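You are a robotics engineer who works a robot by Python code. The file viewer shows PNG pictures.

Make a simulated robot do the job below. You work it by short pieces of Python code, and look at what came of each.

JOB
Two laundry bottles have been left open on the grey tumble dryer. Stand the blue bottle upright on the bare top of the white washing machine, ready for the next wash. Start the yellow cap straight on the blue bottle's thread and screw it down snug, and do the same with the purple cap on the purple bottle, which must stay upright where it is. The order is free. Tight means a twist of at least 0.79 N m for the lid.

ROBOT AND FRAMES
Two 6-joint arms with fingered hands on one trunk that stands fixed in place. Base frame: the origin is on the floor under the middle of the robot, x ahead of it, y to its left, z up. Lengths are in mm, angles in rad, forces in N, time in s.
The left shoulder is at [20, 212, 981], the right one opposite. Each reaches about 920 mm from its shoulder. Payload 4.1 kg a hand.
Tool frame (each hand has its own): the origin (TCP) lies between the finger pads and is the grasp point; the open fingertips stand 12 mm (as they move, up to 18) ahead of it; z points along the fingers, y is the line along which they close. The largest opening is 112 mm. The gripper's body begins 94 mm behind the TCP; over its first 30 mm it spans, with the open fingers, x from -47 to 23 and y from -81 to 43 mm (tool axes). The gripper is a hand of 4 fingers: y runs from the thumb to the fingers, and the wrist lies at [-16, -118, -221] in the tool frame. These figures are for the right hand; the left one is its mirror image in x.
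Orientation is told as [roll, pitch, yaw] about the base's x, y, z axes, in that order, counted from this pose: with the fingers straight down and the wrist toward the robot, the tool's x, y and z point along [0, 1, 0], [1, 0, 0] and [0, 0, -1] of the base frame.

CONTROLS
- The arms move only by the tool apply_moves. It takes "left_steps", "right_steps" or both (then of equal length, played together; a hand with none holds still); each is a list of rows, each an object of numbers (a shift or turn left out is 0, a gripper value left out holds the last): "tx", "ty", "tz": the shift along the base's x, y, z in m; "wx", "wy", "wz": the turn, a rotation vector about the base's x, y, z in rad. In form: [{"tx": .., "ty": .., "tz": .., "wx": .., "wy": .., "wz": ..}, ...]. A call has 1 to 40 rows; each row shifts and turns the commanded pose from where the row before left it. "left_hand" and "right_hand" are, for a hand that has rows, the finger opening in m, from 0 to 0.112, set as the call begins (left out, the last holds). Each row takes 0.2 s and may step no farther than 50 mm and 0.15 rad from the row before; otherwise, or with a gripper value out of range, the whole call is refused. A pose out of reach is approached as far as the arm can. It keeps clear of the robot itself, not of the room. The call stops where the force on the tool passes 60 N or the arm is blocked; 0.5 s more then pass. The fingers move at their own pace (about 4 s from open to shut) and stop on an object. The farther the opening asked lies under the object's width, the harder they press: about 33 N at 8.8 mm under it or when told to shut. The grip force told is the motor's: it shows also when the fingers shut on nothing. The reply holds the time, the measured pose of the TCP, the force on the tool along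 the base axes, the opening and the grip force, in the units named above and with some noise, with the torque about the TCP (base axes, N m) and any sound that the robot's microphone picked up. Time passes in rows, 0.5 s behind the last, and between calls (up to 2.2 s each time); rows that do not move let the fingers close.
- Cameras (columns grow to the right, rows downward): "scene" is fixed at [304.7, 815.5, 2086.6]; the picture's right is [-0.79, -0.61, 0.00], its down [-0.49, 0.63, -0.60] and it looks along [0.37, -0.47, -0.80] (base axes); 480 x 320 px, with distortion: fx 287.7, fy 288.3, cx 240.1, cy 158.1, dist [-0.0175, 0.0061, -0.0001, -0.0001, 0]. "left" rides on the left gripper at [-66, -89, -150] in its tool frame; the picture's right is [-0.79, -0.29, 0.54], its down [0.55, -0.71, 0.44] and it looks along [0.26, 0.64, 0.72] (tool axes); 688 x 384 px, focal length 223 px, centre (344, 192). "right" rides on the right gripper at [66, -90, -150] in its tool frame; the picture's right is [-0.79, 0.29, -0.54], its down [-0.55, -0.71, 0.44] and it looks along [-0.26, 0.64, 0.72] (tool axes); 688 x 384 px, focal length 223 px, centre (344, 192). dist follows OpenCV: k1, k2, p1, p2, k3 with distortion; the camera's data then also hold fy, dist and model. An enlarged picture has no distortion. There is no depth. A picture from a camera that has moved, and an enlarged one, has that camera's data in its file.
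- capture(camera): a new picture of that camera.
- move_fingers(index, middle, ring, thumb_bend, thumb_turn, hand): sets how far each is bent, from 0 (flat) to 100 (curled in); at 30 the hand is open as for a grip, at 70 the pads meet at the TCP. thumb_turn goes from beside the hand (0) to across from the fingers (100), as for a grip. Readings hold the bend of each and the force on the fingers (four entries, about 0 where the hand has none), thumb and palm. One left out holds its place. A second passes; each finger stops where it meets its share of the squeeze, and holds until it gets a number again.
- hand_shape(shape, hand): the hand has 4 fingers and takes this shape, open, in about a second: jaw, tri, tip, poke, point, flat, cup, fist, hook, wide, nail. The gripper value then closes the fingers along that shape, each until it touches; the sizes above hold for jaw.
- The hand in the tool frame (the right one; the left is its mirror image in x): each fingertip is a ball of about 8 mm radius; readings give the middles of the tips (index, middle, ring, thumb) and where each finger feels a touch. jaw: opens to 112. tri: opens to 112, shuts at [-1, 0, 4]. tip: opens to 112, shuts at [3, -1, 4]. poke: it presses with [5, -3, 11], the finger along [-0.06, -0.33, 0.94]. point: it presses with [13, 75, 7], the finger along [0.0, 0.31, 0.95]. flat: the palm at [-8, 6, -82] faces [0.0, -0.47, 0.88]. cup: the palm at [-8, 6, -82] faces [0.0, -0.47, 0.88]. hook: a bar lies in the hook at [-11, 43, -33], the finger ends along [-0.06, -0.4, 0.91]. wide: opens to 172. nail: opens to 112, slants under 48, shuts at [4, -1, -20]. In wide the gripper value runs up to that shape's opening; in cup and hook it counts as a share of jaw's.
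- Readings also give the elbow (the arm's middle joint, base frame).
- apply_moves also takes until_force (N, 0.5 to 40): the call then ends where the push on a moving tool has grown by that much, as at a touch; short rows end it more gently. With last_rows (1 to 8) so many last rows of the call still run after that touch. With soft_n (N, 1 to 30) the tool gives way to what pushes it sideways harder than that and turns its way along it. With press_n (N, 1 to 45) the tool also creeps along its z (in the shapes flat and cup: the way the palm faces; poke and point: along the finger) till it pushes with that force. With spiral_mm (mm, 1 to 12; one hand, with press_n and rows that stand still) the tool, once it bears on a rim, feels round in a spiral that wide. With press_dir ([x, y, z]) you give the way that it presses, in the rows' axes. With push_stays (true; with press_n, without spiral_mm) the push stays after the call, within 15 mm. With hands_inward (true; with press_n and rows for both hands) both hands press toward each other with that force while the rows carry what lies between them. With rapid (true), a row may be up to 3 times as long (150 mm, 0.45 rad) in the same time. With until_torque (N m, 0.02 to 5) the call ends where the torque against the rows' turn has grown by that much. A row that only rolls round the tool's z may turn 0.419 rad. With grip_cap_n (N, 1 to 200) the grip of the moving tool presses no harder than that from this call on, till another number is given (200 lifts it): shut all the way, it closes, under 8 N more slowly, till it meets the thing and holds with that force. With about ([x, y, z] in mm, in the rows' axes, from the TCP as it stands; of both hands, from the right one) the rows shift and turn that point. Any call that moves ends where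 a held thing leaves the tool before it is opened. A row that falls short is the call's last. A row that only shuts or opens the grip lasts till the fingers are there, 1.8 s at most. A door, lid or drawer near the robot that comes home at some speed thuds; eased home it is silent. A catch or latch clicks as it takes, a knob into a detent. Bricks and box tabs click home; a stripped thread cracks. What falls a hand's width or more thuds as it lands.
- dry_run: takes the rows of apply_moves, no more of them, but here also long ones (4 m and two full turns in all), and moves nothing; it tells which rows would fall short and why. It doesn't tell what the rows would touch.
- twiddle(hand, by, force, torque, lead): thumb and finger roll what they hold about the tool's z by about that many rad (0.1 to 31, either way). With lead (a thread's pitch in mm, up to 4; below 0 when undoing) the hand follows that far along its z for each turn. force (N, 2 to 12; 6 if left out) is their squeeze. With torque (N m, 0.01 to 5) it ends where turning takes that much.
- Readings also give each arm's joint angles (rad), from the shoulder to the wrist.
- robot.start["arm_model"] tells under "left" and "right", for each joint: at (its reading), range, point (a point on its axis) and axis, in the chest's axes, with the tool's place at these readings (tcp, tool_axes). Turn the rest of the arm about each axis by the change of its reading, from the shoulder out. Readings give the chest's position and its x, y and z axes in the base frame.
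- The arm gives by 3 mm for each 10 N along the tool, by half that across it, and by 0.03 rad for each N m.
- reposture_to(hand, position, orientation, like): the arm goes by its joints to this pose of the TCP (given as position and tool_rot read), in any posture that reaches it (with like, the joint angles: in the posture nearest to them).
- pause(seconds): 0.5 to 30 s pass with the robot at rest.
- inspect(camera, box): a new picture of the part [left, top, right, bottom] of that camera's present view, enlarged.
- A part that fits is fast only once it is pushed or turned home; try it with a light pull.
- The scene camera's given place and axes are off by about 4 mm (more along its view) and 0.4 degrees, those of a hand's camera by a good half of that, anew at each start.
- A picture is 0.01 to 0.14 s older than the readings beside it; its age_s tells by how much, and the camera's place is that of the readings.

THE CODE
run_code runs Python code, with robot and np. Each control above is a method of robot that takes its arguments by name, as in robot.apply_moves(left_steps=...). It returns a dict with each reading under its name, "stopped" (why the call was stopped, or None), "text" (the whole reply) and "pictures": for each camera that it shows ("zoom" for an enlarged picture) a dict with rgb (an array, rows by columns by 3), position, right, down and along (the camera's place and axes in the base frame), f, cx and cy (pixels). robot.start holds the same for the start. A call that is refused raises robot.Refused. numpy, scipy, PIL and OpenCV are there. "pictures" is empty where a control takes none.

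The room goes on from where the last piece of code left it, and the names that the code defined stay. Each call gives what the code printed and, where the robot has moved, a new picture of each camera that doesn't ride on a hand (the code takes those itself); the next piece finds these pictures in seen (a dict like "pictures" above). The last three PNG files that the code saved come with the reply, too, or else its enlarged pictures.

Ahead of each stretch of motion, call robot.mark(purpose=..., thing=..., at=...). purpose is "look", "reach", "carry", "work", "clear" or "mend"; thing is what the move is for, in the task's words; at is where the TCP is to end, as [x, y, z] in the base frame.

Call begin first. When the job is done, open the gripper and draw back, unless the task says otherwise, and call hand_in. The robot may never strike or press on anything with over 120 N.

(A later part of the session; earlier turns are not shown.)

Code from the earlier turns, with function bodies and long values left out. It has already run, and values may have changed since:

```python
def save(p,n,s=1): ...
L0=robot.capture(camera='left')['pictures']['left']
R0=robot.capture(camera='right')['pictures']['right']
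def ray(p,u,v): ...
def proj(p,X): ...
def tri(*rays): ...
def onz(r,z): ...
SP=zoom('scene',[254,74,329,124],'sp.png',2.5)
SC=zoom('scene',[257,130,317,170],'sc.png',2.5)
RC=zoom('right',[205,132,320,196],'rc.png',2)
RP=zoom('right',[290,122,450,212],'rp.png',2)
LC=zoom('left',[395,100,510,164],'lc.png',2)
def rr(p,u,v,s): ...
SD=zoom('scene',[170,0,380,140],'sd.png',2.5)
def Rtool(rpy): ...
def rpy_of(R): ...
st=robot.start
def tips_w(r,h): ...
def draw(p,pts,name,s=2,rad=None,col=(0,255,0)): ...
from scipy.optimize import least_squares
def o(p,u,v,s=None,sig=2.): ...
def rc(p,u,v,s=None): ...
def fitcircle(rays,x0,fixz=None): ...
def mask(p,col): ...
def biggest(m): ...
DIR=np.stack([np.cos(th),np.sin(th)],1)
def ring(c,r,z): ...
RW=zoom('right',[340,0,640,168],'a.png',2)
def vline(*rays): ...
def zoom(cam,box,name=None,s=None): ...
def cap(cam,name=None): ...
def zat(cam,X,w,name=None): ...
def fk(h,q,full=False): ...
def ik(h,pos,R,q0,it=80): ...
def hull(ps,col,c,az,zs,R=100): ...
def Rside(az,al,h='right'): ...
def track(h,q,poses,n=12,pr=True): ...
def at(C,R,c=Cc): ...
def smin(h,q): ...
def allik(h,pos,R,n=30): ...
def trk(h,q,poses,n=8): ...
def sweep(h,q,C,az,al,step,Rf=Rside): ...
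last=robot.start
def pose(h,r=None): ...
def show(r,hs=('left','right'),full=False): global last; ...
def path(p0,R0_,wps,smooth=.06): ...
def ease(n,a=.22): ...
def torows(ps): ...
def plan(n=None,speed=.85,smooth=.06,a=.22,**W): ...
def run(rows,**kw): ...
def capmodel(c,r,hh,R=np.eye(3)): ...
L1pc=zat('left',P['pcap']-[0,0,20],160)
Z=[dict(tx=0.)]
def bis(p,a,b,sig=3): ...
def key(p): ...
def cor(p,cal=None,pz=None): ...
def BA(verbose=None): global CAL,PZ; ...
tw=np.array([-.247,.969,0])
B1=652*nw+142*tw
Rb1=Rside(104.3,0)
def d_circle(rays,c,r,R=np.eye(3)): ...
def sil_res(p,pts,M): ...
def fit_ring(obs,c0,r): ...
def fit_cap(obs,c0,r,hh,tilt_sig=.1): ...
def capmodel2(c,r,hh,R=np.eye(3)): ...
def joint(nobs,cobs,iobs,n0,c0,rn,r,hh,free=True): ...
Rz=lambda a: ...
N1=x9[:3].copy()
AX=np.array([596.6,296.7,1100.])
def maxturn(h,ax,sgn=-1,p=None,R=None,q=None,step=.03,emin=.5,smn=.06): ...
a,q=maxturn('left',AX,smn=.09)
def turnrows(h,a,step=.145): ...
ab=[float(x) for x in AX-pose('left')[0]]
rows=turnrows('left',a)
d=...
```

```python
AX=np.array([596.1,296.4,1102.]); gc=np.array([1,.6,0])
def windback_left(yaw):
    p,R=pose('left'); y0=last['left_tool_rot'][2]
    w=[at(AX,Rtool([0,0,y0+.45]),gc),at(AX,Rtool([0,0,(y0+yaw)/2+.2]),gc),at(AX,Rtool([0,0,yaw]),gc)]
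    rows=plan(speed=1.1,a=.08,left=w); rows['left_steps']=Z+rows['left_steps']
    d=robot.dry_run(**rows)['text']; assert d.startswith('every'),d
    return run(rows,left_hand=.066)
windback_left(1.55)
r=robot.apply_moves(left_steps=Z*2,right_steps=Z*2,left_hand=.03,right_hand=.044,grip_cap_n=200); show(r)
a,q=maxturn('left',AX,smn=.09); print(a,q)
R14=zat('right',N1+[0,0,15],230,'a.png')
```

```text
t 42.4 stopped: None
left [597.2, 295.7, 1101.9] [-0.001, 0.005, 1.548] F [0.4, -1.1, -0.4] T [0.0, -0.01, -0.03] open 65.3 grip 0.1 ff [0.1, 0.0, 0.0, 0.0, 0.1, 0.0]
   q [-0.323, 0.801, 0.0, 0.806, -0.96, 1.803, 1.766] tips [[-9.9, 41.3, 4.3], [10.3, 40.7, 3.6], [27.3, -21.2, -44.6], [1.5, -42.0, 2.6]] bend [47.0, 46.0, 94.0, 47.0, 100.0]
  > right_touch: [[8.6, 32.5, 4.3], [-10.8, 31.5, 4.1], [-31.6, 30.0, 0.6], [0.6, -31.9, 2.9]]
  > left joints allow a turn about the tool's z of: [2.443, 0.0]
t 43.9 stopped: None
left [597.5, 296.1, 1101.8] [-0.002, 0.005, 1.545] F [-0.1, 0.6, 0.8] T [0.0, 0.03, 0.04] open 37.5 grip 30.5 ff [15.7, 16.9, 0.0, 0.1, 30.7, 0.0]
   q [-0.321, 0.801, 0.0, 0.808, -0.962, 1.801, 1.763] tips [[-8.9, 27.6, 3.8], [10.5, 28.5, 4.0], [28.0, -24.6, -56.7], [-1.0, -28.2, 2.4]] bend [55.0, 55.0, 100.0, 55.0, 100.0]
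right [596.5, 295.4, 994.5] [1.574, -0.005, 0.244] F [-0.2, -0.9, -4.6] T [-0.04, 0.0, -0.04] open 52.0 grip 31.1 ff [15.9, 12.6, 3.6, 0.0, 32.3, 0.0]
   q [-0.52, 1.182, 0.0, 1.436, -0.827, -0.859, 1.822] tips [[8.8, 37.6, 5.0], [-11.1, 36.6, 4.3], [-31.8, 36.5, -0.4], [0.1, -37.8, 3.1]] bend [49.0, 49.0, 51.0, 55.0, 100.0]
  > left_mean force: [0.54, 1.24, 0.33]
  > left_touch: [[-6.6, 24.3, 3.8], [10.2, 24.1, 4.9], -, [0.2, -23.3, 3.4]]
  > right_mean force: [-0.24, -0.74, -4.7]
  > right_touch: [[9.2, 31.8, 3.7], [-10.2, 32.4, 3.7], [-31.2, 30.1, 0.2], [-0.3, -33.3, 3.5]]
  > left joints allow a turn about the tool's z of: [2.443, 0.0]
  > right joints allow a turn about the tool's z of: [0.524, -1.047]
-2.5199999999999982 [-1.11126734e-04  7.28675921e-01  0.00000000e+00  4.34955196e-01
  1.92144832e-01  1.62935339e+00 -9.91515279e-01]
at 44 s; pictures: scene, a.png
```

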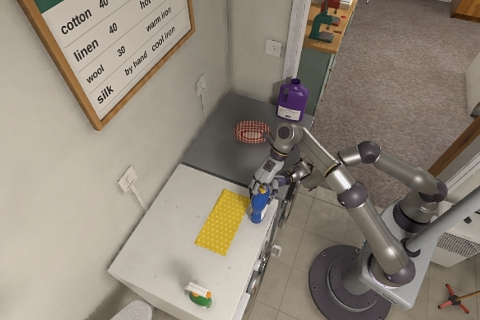

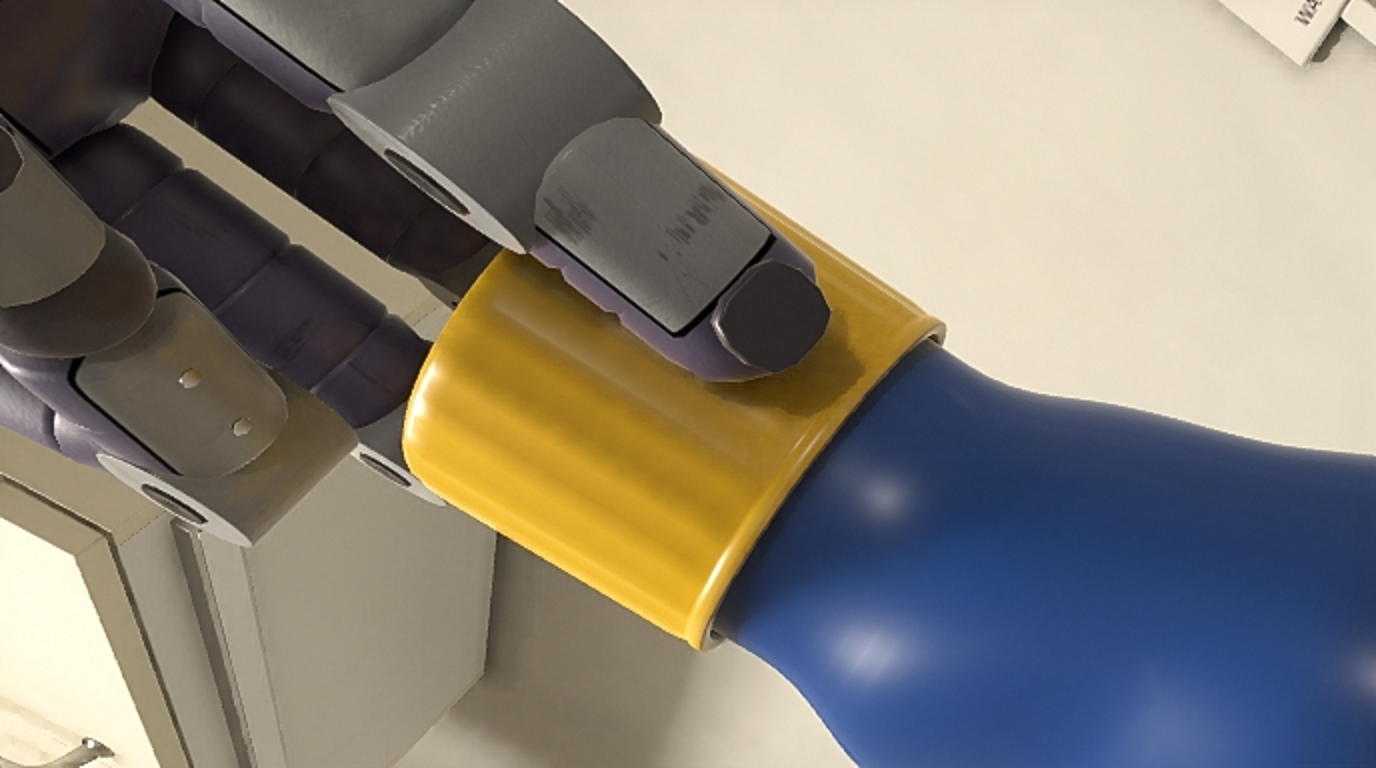

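```python
AX=np.array([596.6,296.7,1101.])
ab=[float(x) for x in AX-pose('left')[0]]
run(turnrows('left',-2.49),about=ab,press_n=5,press_dir=[0,0,-1],until_torque=.4); show(last,['right'])
R15=zat('right',N1+[0,0,15],230,'a.png')
```

```text
t 48.2 stopped: stopped in row 18 (left hand): the torque grew by the amount asked; the commanded pose is now the measured one
left [597.1, 295.1, 1099.1] [0.002, 0.006, -0.897] F [-1.0, -1.0, 0.5] T [0.05, 0.08, 0.37] open 37.1 grip 27.8 ff [13.4, 14.1, 0.0, 0.0, 28.5, 0.1]
   q [-0.007, 0.661, 0.0, 0.592, 0.162, 1.499, -0.942] tips [[-8.9, 27.6, 3.8], [11.1, 27.2, 4.1], [28.4, -24.2, -63.3], [-3.4, -30.0, 3.2]] bend [56.0, 56.0, 100.0, 55.0, 99.0]
  > left_touch: [[-8.6, 23.0, 3.6], [9.8, 21.6, 3.8], -, [-3.1, -24.8, 2.9]]
  > right_touch: [[8.6, 31.8, 4.3], [-10.6, 32.1, 4.1], [-31.1, 30.4, 0.0], [-0.1, -32.7, 2.7]]
  > left joints allow a turn about the tool's z of: [0.0, -2.618]
  > stopped in row 18 (left hand): the torque grew by the amount asked; the commanded pose is now the measured one
t 48.2 stopped: stopped in row 18 (left hand): the torque grew by the amount asked; the commanded pose is now the measured one
right [597.0, 296.9, 994.4] [1.572, -0.003, 0.222] F [0.4, 0.6, -5.3] T [0.01, 0.01, -0.38] open 52.0 grip 30.8 ff [14.4, 13.5, 3.8, 0.0, 31.6, 0.0]
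   q [-0.531, 1.176, 0.0, 1.447, -0.784, -0.852, 1.794] tips [[8.8, 37.6, 5.0], [-11.1, 36.6, 4.3], [-32.1, 34.9, 0.0], [0.1, -37.8, 3.1]] bend [49.0, 49.0, 51.0, 55.0, 100.0]
  > left_touch: [[-8.6, 23.0, 3.6], [9.8, 21.6, 3.8], -, [-3.1, -24.8, 2.9]]
  > right_touch: [[8.6, 31.8, 4.3], [-10.6, 32.1, 4.1], [-31.1, 30.4, 0.0], [-0.1, -32.7, 2.7]]
  > left joints allow a turn about the tool's z of: [0.0, -2.618]
  > stopped in row 18 (left hand): the torque grew by the amount asked; the commanded pose is now the measured one
at 48 s; pictures: scene, a.png
```

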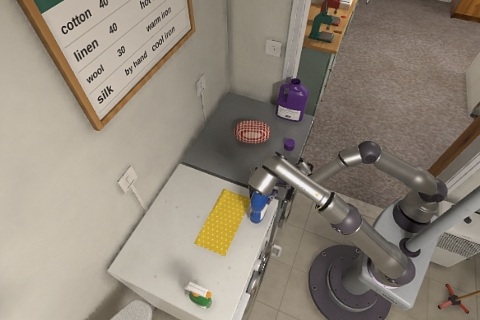

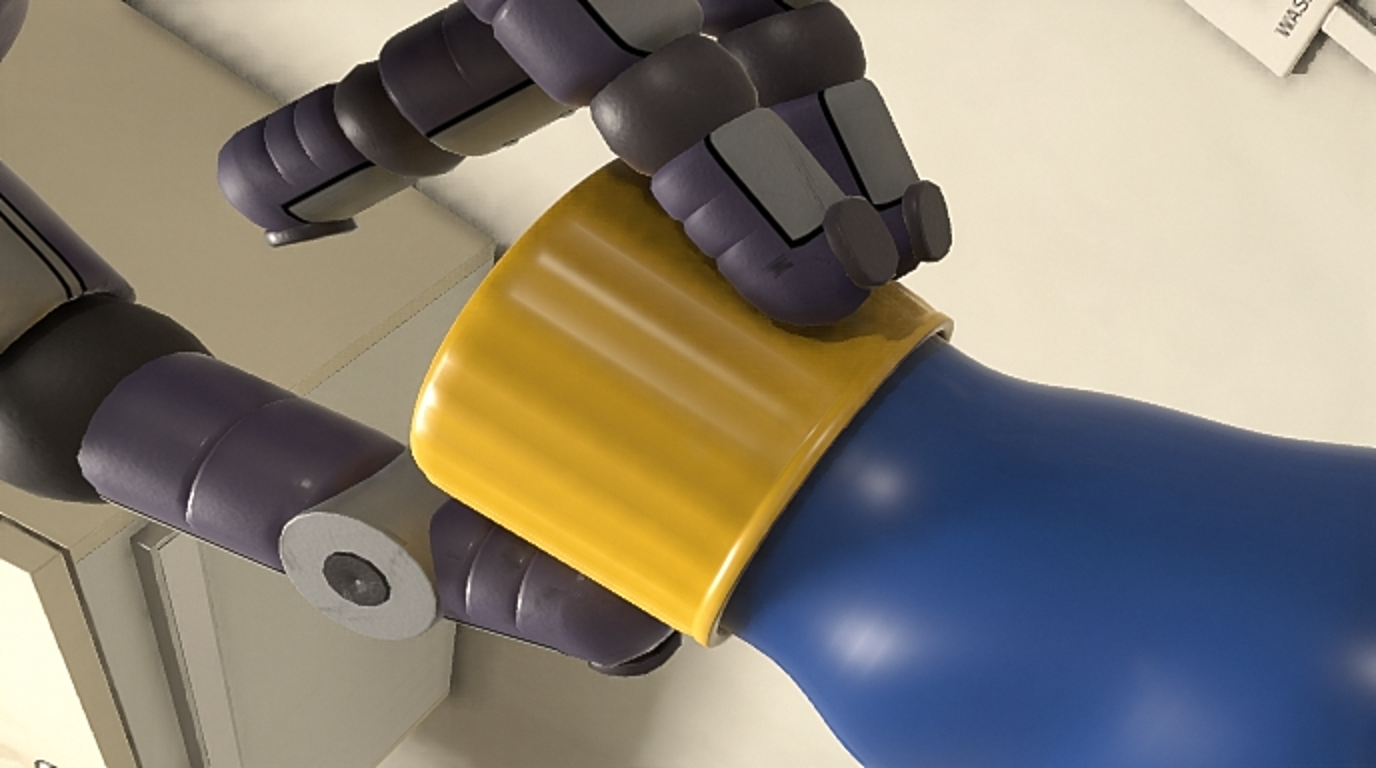

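```python
AX=np.array([596.4,296.5,1101.])
windback_left(.25)
run(dict(left_steps=Z),left_hand=.025)
ab=[float(x) for x in AX-pose('left')[0]]
run(turnrows('left',-1.0,.04),about=ab,until_torque=1.0); show(last,['right'])
R16=zat('right',N1+[0,0,15],230,'a.png'); S16=zat('scene',B1+[0,0,10],110,'b.png')
```

```text
t 51.8 stopped: None
left [594.6, 297.3, 1101.3] [0.005, -0.004, 0.239] F [0.1, 0.1, -0.2] T [-0.01, 0.01, 0.05] open 67.1 grip 0.0 ff [0.0, 0.0, 0.0, 0.0, 0.1, 0.0]
   q [-0.208, 0.358, 0.0, 1.454, -0.752, 0.873, 0.691] tips [[-10.0, 40.7, 4.9], [10.8, 40.8, 3.6], [27.1, -21.4, -45.3], [-0.9, -42.1, 4.7]] bend [46.0, 46.0, 94.0, 46.0, 99.0]
  > right_touch: [[8.6, 31.6, 3.3], [-9.7, 32.5, 4.4], [-31.3, 29.8, 0.3], [0.1, -33.1, 2.6]]
  > left joints allow a turn about the tool's z of: [1.222, -1.396]
t 53.0 stopped: None
left [594.6, 297.4, 1100.8] [0.007, -0.004, 0.237] F [0.3, 0.0, 0.2] T [-0.01, -0.02, -0.01] open 36.5 grip 33.0 ff [17.3, 17.1, 0.1, 0.0, 31.9, 0.1]
   q [-0.208, 0.36, 0.0, 1.454, -0.75, 0.873, 0.688] tips [[-8.6, 28.0, 3.1], [10.7, 26.7, 5.2], [27.0, -24.1, -53.8], [-1.8, -29.2, 2.7]] bend [55.0, 56.0, 98.0, 55.0, 100.0]
  > left_mean force: [0.75, 0.12, 0.08]
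  > left_touch: [[-6.8, 23.6, 4.0], [8.8, 23.3, 3.3], -, [0.0, -24.1, 3.3]]
  > right_mean force: [-1.1, -0.43, -4.8]
  > right_touch: [[9.7, 32.0, 3.4], [-9.4, 32.9, 4.2], [-31.8, 29.7, 0.1], [0.2, -32.6, 2.7]]
  > left joints allow a turn about the tool's z of: [1.222, -1.396]
t 58.2 stopped: stopped in row 14 (left hand): the torque grew by the amount asked; the commanded pose is now the measured one
left [597.1, 298.3, 1101.9] [0.008, -0.011, -0.193] F [1.2, -0.4, 0.9] T [0.02, -0.02, 0.81] open 33.9 grip 32.6 ff [15.6, 23.5, 0.0, 0.0, 35.6, 0.0]
   q [-0.131, 0.382, 0.0, 1.279, -0.325, 0.874, -0.049] tips [[-9.0, 28.1, 4.6], [10.7, 26.7, 5.2], [27.7, -24.3, -62.7], [-1.4, -30.0, 3.1]] bend [55.0, 56.0, 100.0, 55.0, 100.0]
  > left_touch: [[-7.4, 23.7, 5.2], [8.1, 23.1, 5.5], -, [0.0, -25.0, 2.8]]
  > right_touch: [[8.6, 31.0, 4.5], [-9.6, 31.5, 4.8], [-30.7, 29.1, -0.6], [0.3, -34.7, 3.2]]
  > left joints allow a turn about the tool's z of: [0.698, -1.92]
  > stopped in row 14 (left hand): the torque grew by the amount asked; the commanded pose is now the measured one
t 58.2 stopped: stopped in row 14 (left hand): the torque grew by the amount asked; the commanded pose is now the measured one
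right [598.4, 296.5, 993.4] [1.568, -0.008, 0.178] F [-1.8, 1.4, -3.8] T [-0.05, -0.11, -0.83] open 51.3 grip 27.9 ff [11.9, 11.9, 2.7, 0.0, 27.8, 0.0]
   q [-0.55, 1.166, 0.0, 1.47, -0.696, -0.845, 1.73] tips [[9.2, 35.7, 4.0], [-10.7, 35.9, 2.7], [-30.7, 34.3, 0.4], [1.2, -40.6, 2.9]] bend [50.0, 50.0, 51.0, 55.0, 100.0]
  > left_touch: [[-7.4, 23.7, 5.2], [8.1, 23.1, 5.5], -, [0.0, -25.0, 2.8]]
  > right_touch: [[8.6, 31.0, 4.5], [-9.6, 31.5, 4.8], [-30.7, 29.1, -0.6], [0.3, -34.7, 3.2]]
  > left joints allow a turn about the tool's z of: [0.698, -1.92]
  > stopped in row 14 (left hand): the torque grew by the amount asked; the commanded pose is now the measured one
at 58 s; pictures: scene, a.png, b.png
```

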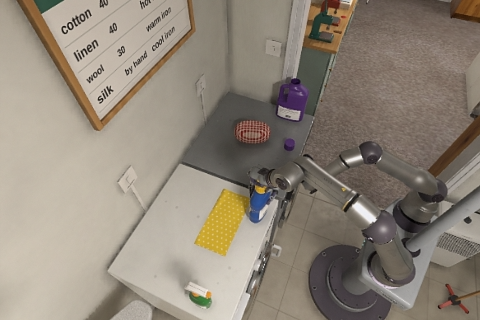

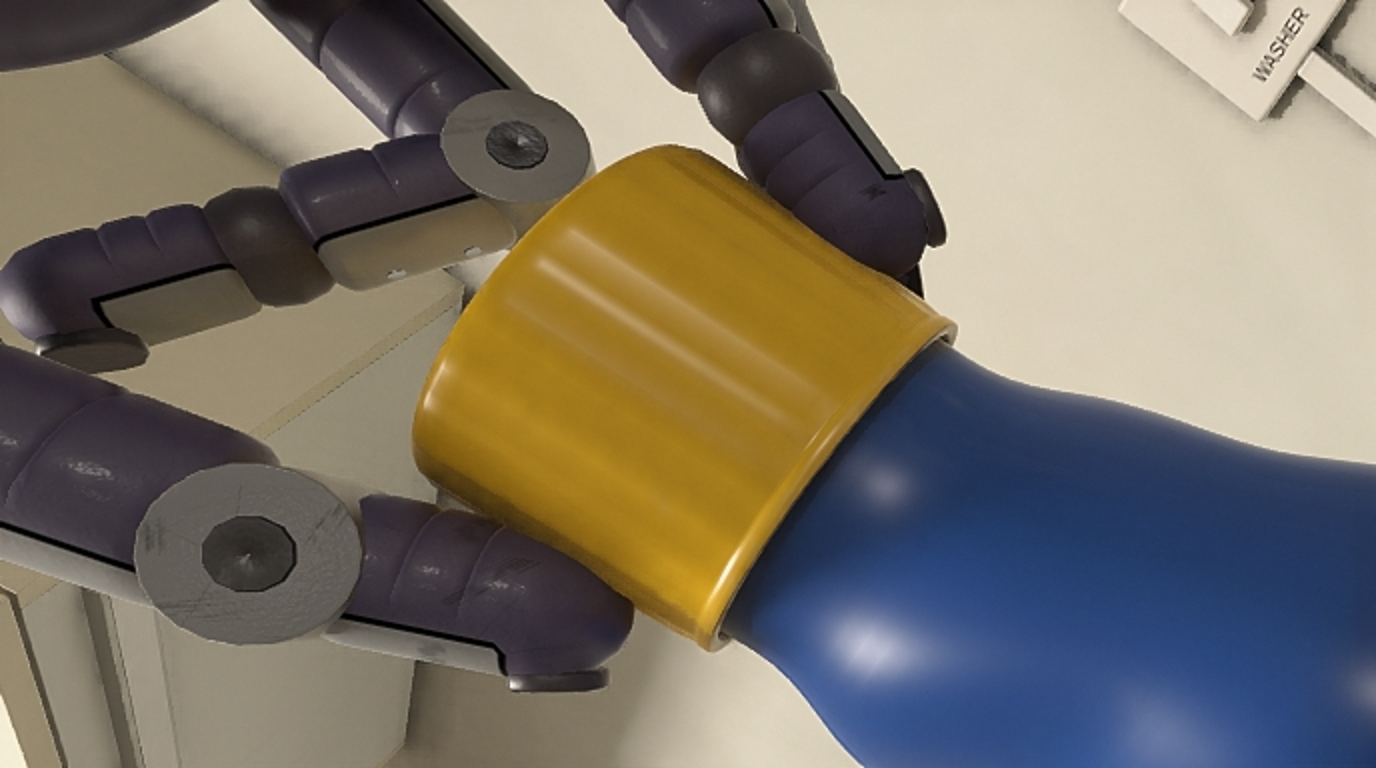

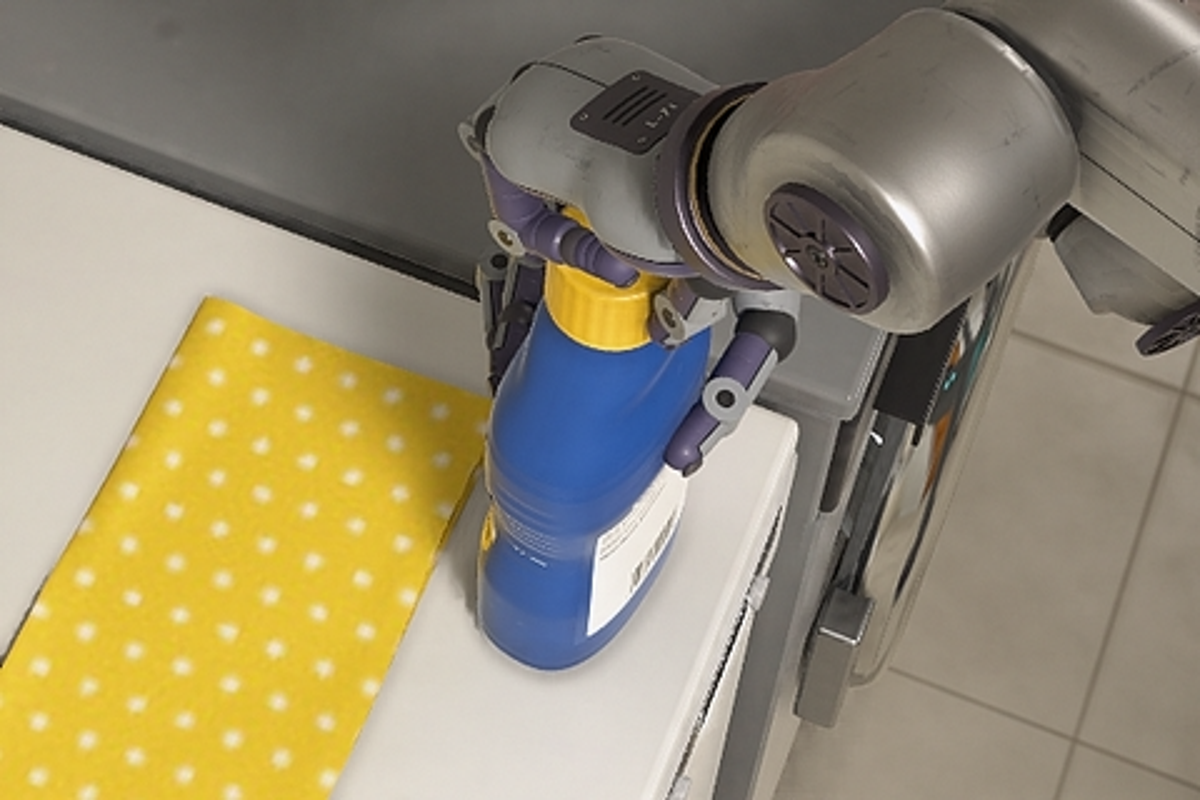

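```python
ab=[float(x) for x in np.array([598,298,1101.])-pose('left')[0]]
run(turnrows('left',-.125,.025),about=ab,until_torque=.32); show(last,['right'])
R17=zat('right',N1+[0,0,15],230,'a.png'); S17=zat('scene',B1+[0,0,10],110,'b.png')
```

```text
t 60.7 stopped: None
left [597.5, 298.4, 1102.0] [0.007, -0.015, -0.306] F [2.4, -0.5, -0.3] T [-0.01, -0.02, 1.12] open 33.9 grip 33.0 ff [16.2, 24.6, 0.0, 0.0, 37.2, 0.1]
   q [-0.106, 0.403, 0.0, 1.204, -0.206, 0.925, -0.244] tips [[-9.0, 28.1, 4.6], [12.1, 26.3, 5.5], [27.7, -24.3, -62.7], [-2.3, -30.5, 2.5]] bend [55.0, 57.0, 100.0, 55.0, 100.0]
  > left_touch: [[-6.6, 24.4, 4.9], [8.3, 22.6, 5.2], -, [-1.1, -24.9, 3.5]]
  > right_touch: [[8.6, 31.4, 5.1], [-10.2, 31.0, 3.8], [-30.4, 29.2, 0.2], [-0.6, -34.5, 3.5]]
  > left joints allow a turn about the tool's z of: [0.524, -1.92]
t 60.7 stopped: None
right [598.4, 295.9, 994.0] [1.567, -0.011, 0.169] F [-2.2, 1.4, -4.1] T [-0.05, -0.08, -1.09] open 51.4 grip 27.6 ff [12.5, 12.4, 2.8, 0.0, 28.9, 0.1]
   q [-0.553, 1.164, 0.0, 1.473, -0.681, -0.845, 1.719] tips [[9.2, 35.7, 4.0], [-10.7, 35.9, 2.7], [-30.7, 34.3, 0.4], [0.3, -40.3, 3.0]] bend [50.0, 50.0, 51.0, 55.0, 100.0]
  > left_touch: [[-6.6, 24.4, 4.9], [8.3, 22.6, 5.2], -, [-1.1, -24.9, 3.5]]
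  > right_touch: [[8.6, 31.4, 5.1], [-10.2, 31.0, 3.8], [-30.4, 29.2, 0.2], [-0.6, -34.5, 3.5]]
  > left joints allow a turn about the tool's z of: [0.524, -1.92]
at 61 s; pictures: scene, a.png, b.png
```

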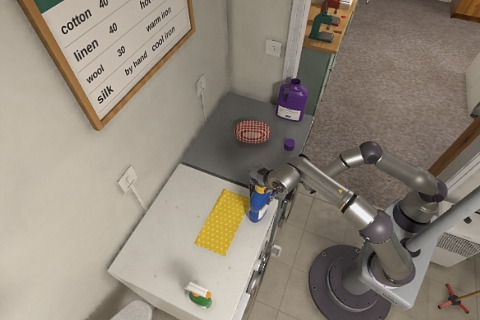

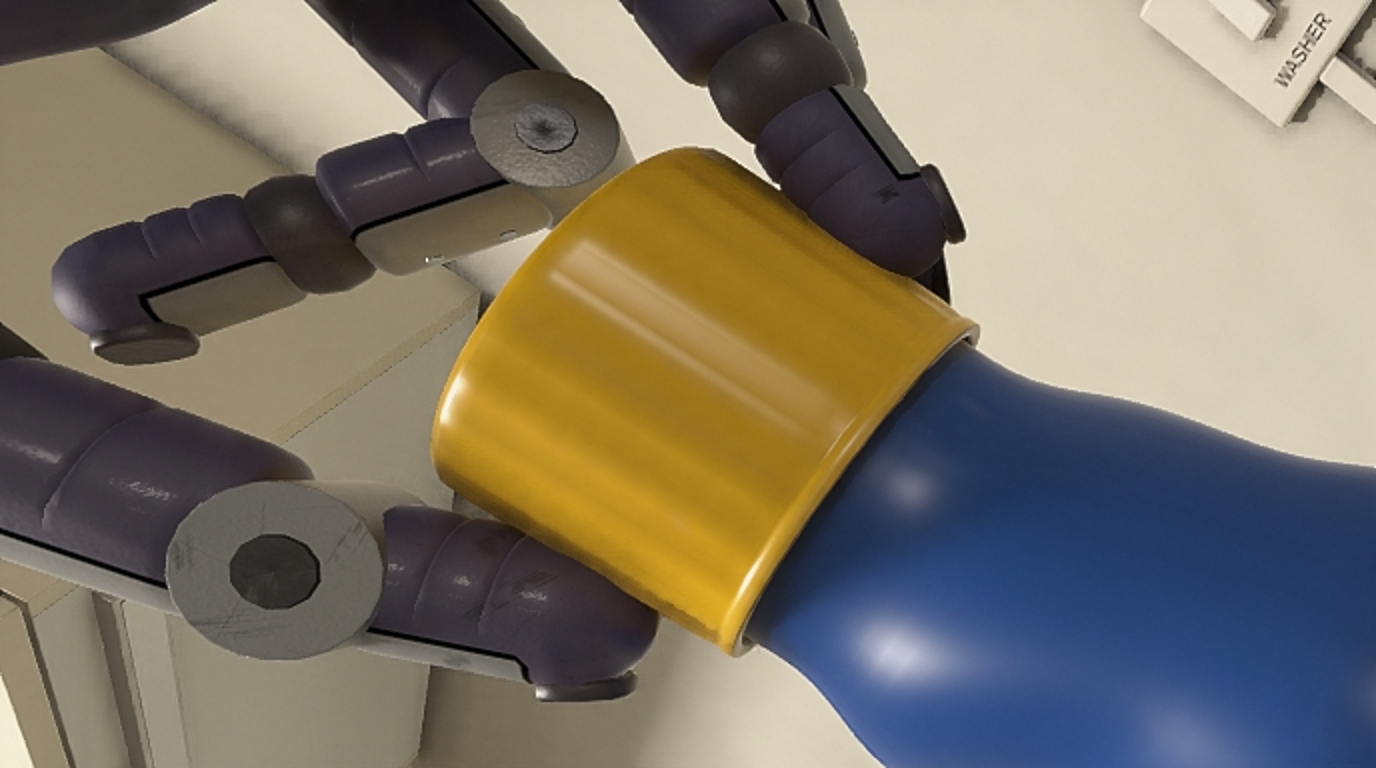

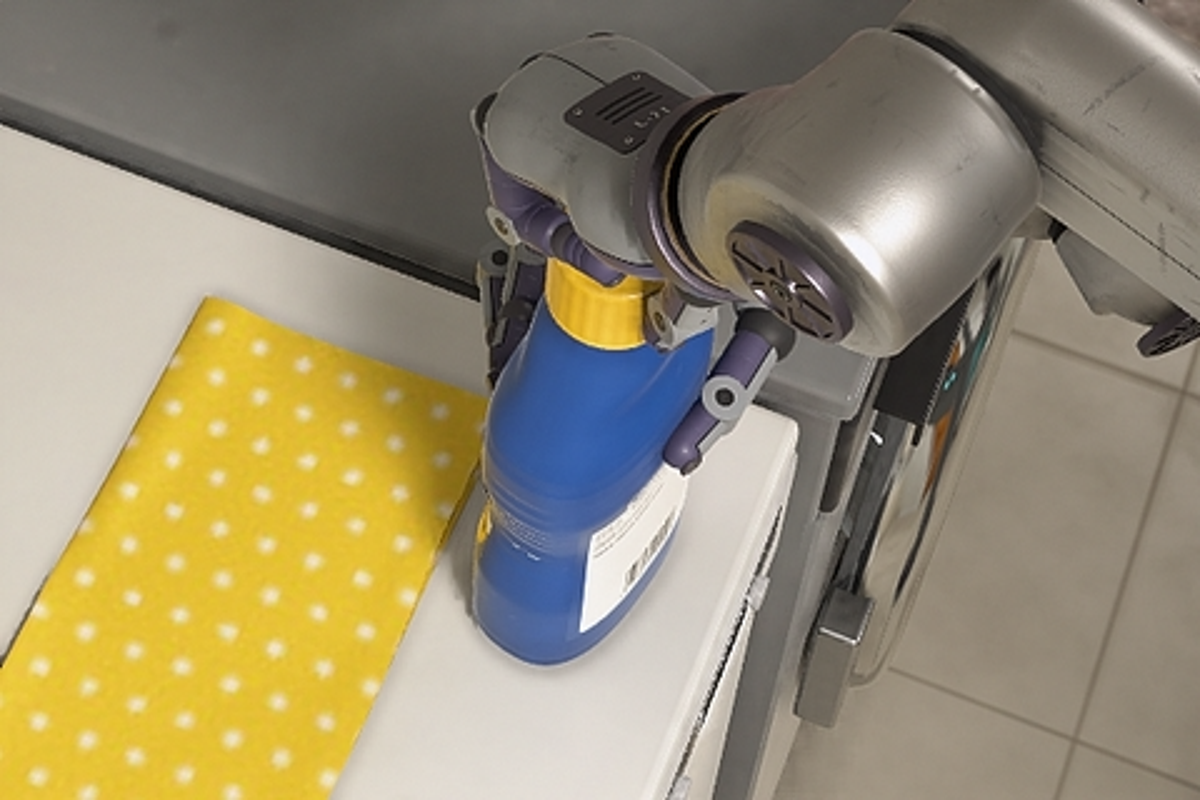

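```python
PNk=fit_ring([(SP,[(587,110),(746,126),(660,67),(672,168),(610,79),(722,88),(612,152),(725,157)]),(RP,[(884,88),(906,65),(948,81),(973,103),(897,138)])],[823,-334,1101,25.5],None)
H=[(cor(p),(biggest(mask(p,'p'))@DIR.T).max(0)+.3) for p in (SC,RC,LC,L1pc)]
s=least_squares(lambda x:np.concatenate([(proj(p,capmodel2(x[:3],x[3],x[4]))@DIR.T).max(0)-h for p,h in H]),[695,-128,849,28,41]); PCf=s.x; print(PCf.round(1),s.fun.std())
print('casing near edge',vline(rc(SD,735,225),rc(RW,760,381))[0].round())
Cc=np.array([-.5,0,3.5])
PC=PCf[:3]+[0,0,26]; PH=np.array([*PNk[:2],PNk[2]+38+26]); PD=np.array([*PNk[:2],PNk[2]-5.5+26])
qR=np.array(last['right_joint angles'])
for al in (25,28):
  for azh in (16,22,27):
    qs,me,s=trk('right',qR,[at(B1-90*tw+[0,0,5],Rb1,Cc),at(PC+[-35,-25,60],Rside(35,al),Cc),at(PC,Rside(35,al),Cc)])
    q2,me2,s2=trk('right',qs[-1],[at(PC+[0,0,60],Rside(35,al),Cc),at(PH+[-70,60,5],Rside(10,al-10),Cc),at(PH,Rside(azh,al),Cc),at(PD,Rside(azh,al),Cc)])
    print(al,azh,'%.3f %.2f | %.3f'%(me,s.max(),me2),s2[::4].round(2),q2[16].round(2),q2[24].round(2),q2[-1].round(2))
    p_,R_=fk('right',q2[-1]); print('   turn',np.degrees(maxturn('right',PD,p=p_,R=R_,q=q2[-1],smn=.09)[0]))
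for al in (-4,0,4):
    q,e=ik('right',*at(PD,Rside(10,al),Cc),[0,1,0,1.1,.85,-.7,.46]); p_,R_=fk('right',q)
    print(al,[(round(10+np.degrees(a)),q_.round(2)) for a,q_ in (maxturn('right',PD,sg,p_,R_,q,.015,smn=.1) for sg in (-1,1))])
def camof(h,p,R):
    p0=L0 if h=='left' else R0; ps,Rs=pose(h,st); T=R@Rs.T
    return dict(p0,position=p+T@(p0['position']-ps),right=T@p0['right'],down=T@p0['down'],along=T@p0['along'])
for rpy in ([0,0,-.3],[0,0,-.6],[0,-.25,-.5],[0,-.3,-.7]):
    c=camof('left',np.array([490,330,1190.]),Rtool(rpy)); print(rpy,proj(c,np.array([PH,PC,[780,-300,870]])).round().tolist(),ik('left',np.array([490,330,1190.]),Rtool(rpy),last['left_joint angles'])[0].round(2))
```

```text
ring [ 824.16 -334.61 1101.73   26.03] [ 0.1  0.3  0.1 -0.5 -0.1 -0.4  0.1  0.1 -0.1  0.1  0.   0.   0.2]
[ 696.6 -128.4  848.5   28.7   41.4] 0.9841488283607717
casing near edge [ 887. -417.    0.]
25 16 0.000 -0.40 | 0.000 [-0.42 -0.39 -0.36 -0.32 -0.31 -0.25 -0.2  -0.21 -0.21] [-0.21  0.58  0.    1.19  1.41 -0.74 -0.22] [ 0.02  0.79  0.    0.61  2.21 -0.6  -1.23] [ 0.03  0.78  0.    0.75  2.03 -0.53 -1.02]
   turn -24.064227395494584
25 22 0.000 -0.40 | 0.000 [-0.42 -0.39 -0.36 -0.32 -0.31 -0.23 -0.2  -0.2  -0.19] [-0.21  0.58  0.    1.19  1.41 -0.74 -0.22] [ 0.07  0.77  0.    0.65  2.42 -0.5  -1.45] [ 0.09  0.76  0.    0.79  2.24 -0.4  -1.25]
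   turn -29.220847551671998
25 27 0.000 -0.40 | 0.000 [-0.42 -0.39 -0.36 -0.32 -0.31 -0.21 -0.21 -0.2  -0.18] [-0.21  0.58  0.    1.19  1.41 -0.74 -0.22] [ 0.13  0.76  0.    0.68  2.65 -0.43 -1.7 ] [ 0.14  0.75  0.    0.82  2.52 -0.31 -1.55]
   turn -34.37746770784941
28 16 0.000 -0.36 | 0.000 [-0.39 -0.36 -0.33 -0.3  -0.31 -0.26 -0.18 -0.2  -0.21] [-0.2   0.58  0.    1.14  1.52 -0.75 -0.36] [ 0.01  0.82  0.    0.51  2.28 -0.68 -1.35] [ 0.03  0.8   0.    0.69  2.13 -0.58 -1.16]
   turn -20.626480624709643
28 22 0.000 -0.36 | 0.000 [-0.39 -0.36 -0.33 -0.3  -0.31 -0.24 -0.19 -0.21 -0.21] [-0.2   0.58  0.    1.14  1.52 -0.75 -0.36] [ 0.07  0.8   0.    0.56  2.47 -0.59 -1.55] [ 0.08  0.77  0.    0.73  2.33 -0.47 -1.37]
   turn -25.783100780887054
28 27 0.000 -0.36 | 0.000 [-0.39 -0.36 -0.33 -0.3  -0.31 -0.23 -0.19 -0.22 -0.21] [-0.2   0.58  0.    1.14  1.52 -0.75 -0.36] [ 0.12  0.79  0.    0.59  2.68 -0.53 -1.76] [ 0.14  0.77  0.    0.76  2.56 -0.39 -1.63]
   turn -30.939720937064468
-4 [(-21, array([-0.19,  1.24,  0.  ,  0.28,  1.21, -1.17, -0.06])), (63, array([ 0.34,  1.05,  0.  ,  0.72, -1.51, -0.79,  2.69]))]
0 [(-20, array([-0.19,  1.2 ,  0.  ,  0.31,  1.28, -1.16, -0.13])), (62, array([ 0.34,  1.02,  0.  ,  0.73, -1.59, -0.75,  2.71]))]
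4 [(-19, array([-0.19,  1.17,  0.  ,  0.31,  1.35, -1.15, -0.23])), (62, array([ 0.34,  1.  ,  0.  ,  0.73, -1.69, -0.71,  2.76]))]
[0, 0, -0.3] [[511.0, -157.0], [504.0, 78.0], [519.0, 23.0]] [-0.14  0.14  0.    1.24 -0.2   1.16 -0.25]
[0, 0, -0.6] [[393.0, -68.0], [437.0, 93.0], [435.0, 52.0]] [-0.06  0.23  0.    1.03  0.01  1.36 -0.63]
[0, -0.25, -0.5] [[447.0, -15.0], [484.0, 127.0], [486.0, 89.0]] [ 0.01  0.06  0.    1.34  0.17  0.99 -0.69]
[0, -0.3, -0.7] [[400.0, 34.0], [450.0, 147.0], [446.0, 115.0]] [ 0.12  0.13  0.    1.19  0.4   1.18 -0.98]
at 61 s; pictures: none, as the robot has not moved
```

```python
pl,Rl=pose('left'); park=(np.array([500,340,1190.]),Rtool([0,-.45,-.6]))
rows=plan(left=[(pl+[-2,0,50],Rl),park],n=8); rows['left_steps']=Z+rows['left_steps']
d=robot.dry_run(**rows)['text']; print(d)
if d.startswith('every'):
    robot.mark(purpose='clear',thing='yellow cap',at=[500,340,1190])
    run(rows,left_hand=.075); show(last,['right'])
    L18=cap('left','a.png'); S18=zat('scene',B1+[0,0,10],110,'b.png')
```

```text
every row is in reach
left fingertips at the last pose, as now bent (base frame): [[515.0, 316.0, 1197.0], [526.0, 333.0, 1196.0], [476.0, 390.0, 1236.0], [477.0, 353.0, 1174.0]]
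t 64.0 stopped: None
left [498.8, 339.0, 1189.8] [0.017, -0.443, -0.636] F [0.4, 0.3, 0.0] T [0.03, -0.02, 0.0] open 73.3 grip 0.0 ff [0.0, 0.1, 0.0, 0.0, 0.0, 0.1]
   q [0.197, 0.079, 0.0, 1.299, 0.567, 1.03, -1.107] tips [[-10.4, 45.0, 3.4], [10.6, 45.7, 3.2], [26.7, -21.5, -45.8], [0.5, -46.2, 3.4]] bend [43.0, 43.0, 94.0, 44.0, 99.0]
  > right_touch: [[9.2, 31.8, 5.1], [-10.4, 31.4, 3.7], [-31.0, 30.4, 0.1], [-0.3, -32.9, 3.0]]
  > left joints allow a turn about the tool's z of: [0.873, -0.524]
t 64.0 stopped: None
right [599.1, 295.3, 993.4] [1.571, -0.006, 0.201] F [-0.3, -0.4, -4.9] T [-0.03, 0.02, -0.03] open 52.2 grip 30.8 ff [14.7, 12.4, 3.1, 0.1, 30.0, 0.0]
   q [-0.538, 1.171, 0.0, 1.459, -0.745, -0.85, 1.765] tips [[8.9, 37.2, 5.3], [-10.7, 37.0, 4.1], [-31.9, 35.4, -0.1], [-0.5, -39.3, 2.3]] bend [49.0, 49.0, 50.0, 55.0, 100.0]
  > right_touch: [[9.2, 31.8, 5.1], [-10.4, 31.4, 3.7], [-31.0, 30.4, 0.1], [-0.3, -32.9, 3.0]]
  > left joints allow a turn about the tool's z of: [0.873, -0.524]
at 64 s; pictures: scene, a.png, b.png
```

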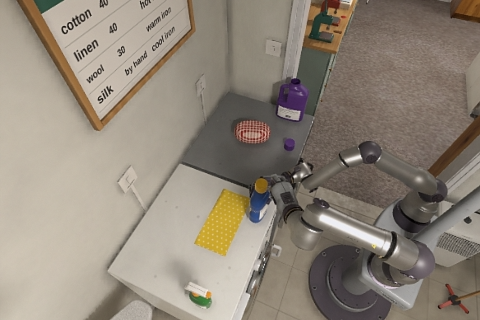

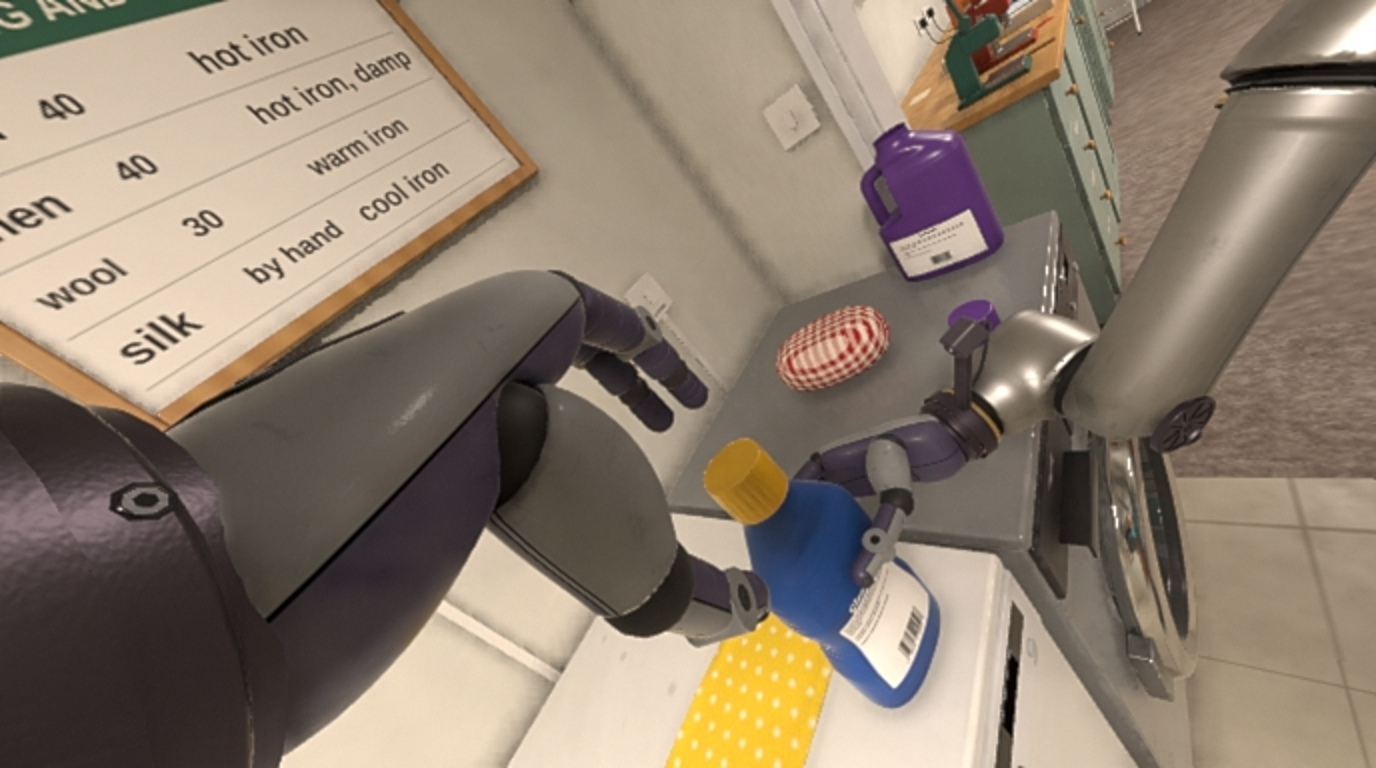

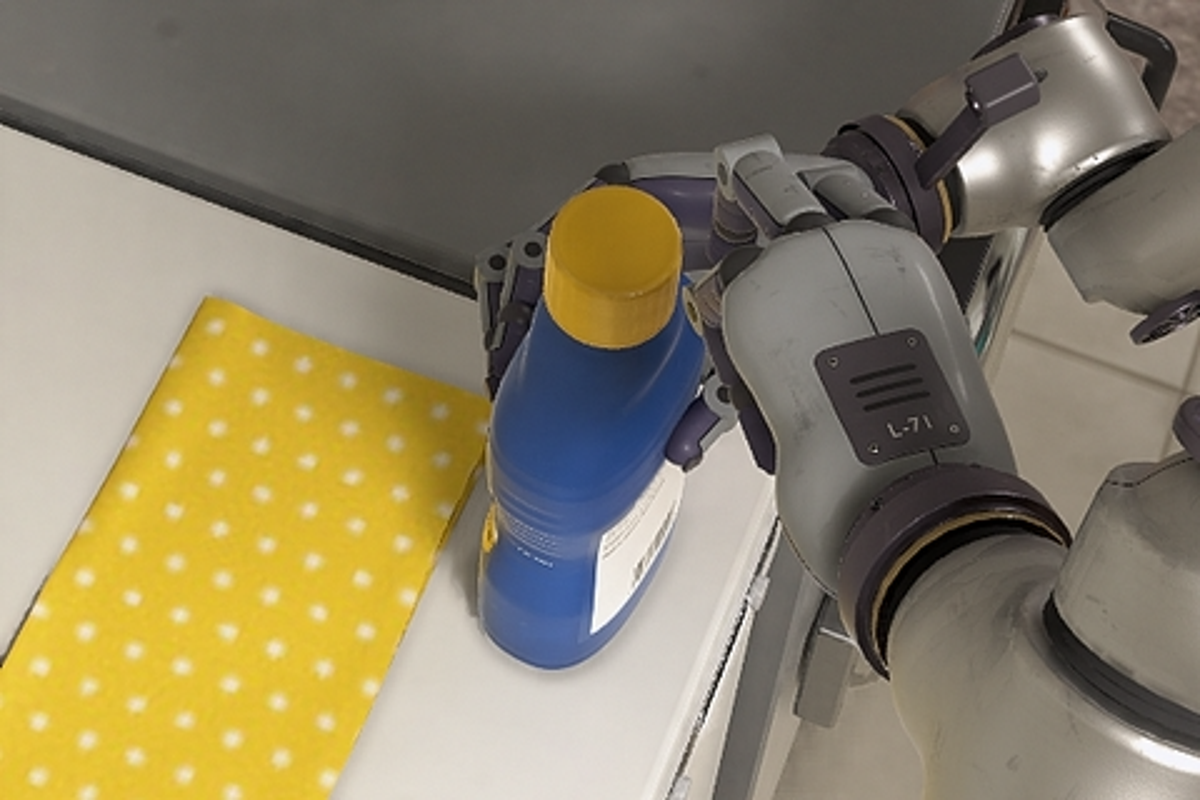

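```python
L18p=zoom('left',[385,55,545,145],'a.png'); L18n=zoom('left',[395,45,510,109],'b.png')
pr_,Rr=pose('right'); Rp=Rside(40,28)
wp=[(pr_-95*Rr[:,2]+[4,0,3],Rr),at(PC+[-55,40,85],Rside(50,22),Cc),at(PC+[-16,-13,42],Rp,Cc)]
f,L=path(pr_,Rr,wp,.04); q=np.array(last['right_joint angles'])
for u in np.linspace(0,1,11):
    p,R=f(u); q,e=ik('right',p,R,q); _,_,ps,ax=fk('right',q,True); fe=ps[4]+ax[4]*((ps[5]-ps[4])@ax[4])
    print(p.round(),'ring',(p+R@[-42,60,0]).round(),'edge',(p+R@[-52,20,-100]).round(),'thumb',(p+R@[0,-55,10]).round(),'wr',ps[5].round(),fe.round(),'%.3f'%e)
p,R=at(PC,Rp,Cc); q,e=ik('right',p,R,q); _,_,ps,ax=fk('right',q,True); print(ps[5].round(),(ps[4]+ax[4]*((ps[5]-ps[4])@ax[4])).round())
```

```text
[599. 295. 993.] ring [658. 307. 952.] edge [639. 201. 942.] thumb [543. 294. 993.] wr [528.  55. 976.] [472.  81. 964.] 0.000
[611. 247. 995.] ring [670. 259. 953.] edge [651. 153. 943.] thumb [555. 246. 995.] wr [539.   6. 978.] [484.  33. 964.] 0.000
[621. 199. 995.] ring [680. 209. 953.] edge [658. 104. 944.] thumb [565. 200. 995.] wr [543. -39. 981.] [488. -12. 967.] 0.000
[625. 154. 991.] ring [684. 154. 948.] edge [650.  52. 944.] thumb [570. 161. 991.] wr [519. -74. 990.] [467. -40. 984.] 0.000
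[628. 109. 985.] ring [686.  99. 941.] edge [637.   2. 945.] thumb [574. 123. 986.] wr [ 491. -102.  999.] [ 445.  -60. 1001.] 0.000
[630.  64. 980.] ring [686.  44. 936.] edge [625. -45. 946.] thumb [579.  86. 980.] wr [ 467. -126. 1008.] [ 428.  -77. 1017.] 0.000
[633.  19. 974.] ring [684. -11. 931.] edge [612. -90. 947.] thumb [585.  47. 974.] wr [ 446. -145. 1016.] [ 417.  -91. 1031.] 0.000
[636. -26. 969.] ring [681. -65. 927.] edge [ 600. -133.  948.] thumb [592.   9. 968.] wr [ 429. -160. 1022.] [ 411. -104. 1043.] 0.000
[639. -71. 963.] ring [ 678. -118.  923.] edge [ 588. -173.  949.] thumb [600. -31. 960.] wr [ 418. -172. 1027.] [ 411. -116. 1053.] 0.000
[ 654. -110.  946.] ring [ 685. -163.  907.] edge [ 591. -205.  939.] thumb [620. -65. 942.] wr [ 425. -179. 1021.] [ 429. -125. 1052.] 0.000
[ 678. -143.  919.] ring [ 702. -202.  881.] edge [ 605. -231.  920.] thumb [650. -95. 914.] wr [ 447. -183. 1008.] [ 461. -134. 1043.] 0.000
[ 463. -170.  966.] [ 476. -119.  999.]
at 64 s; pictures: a.png, b.png
```

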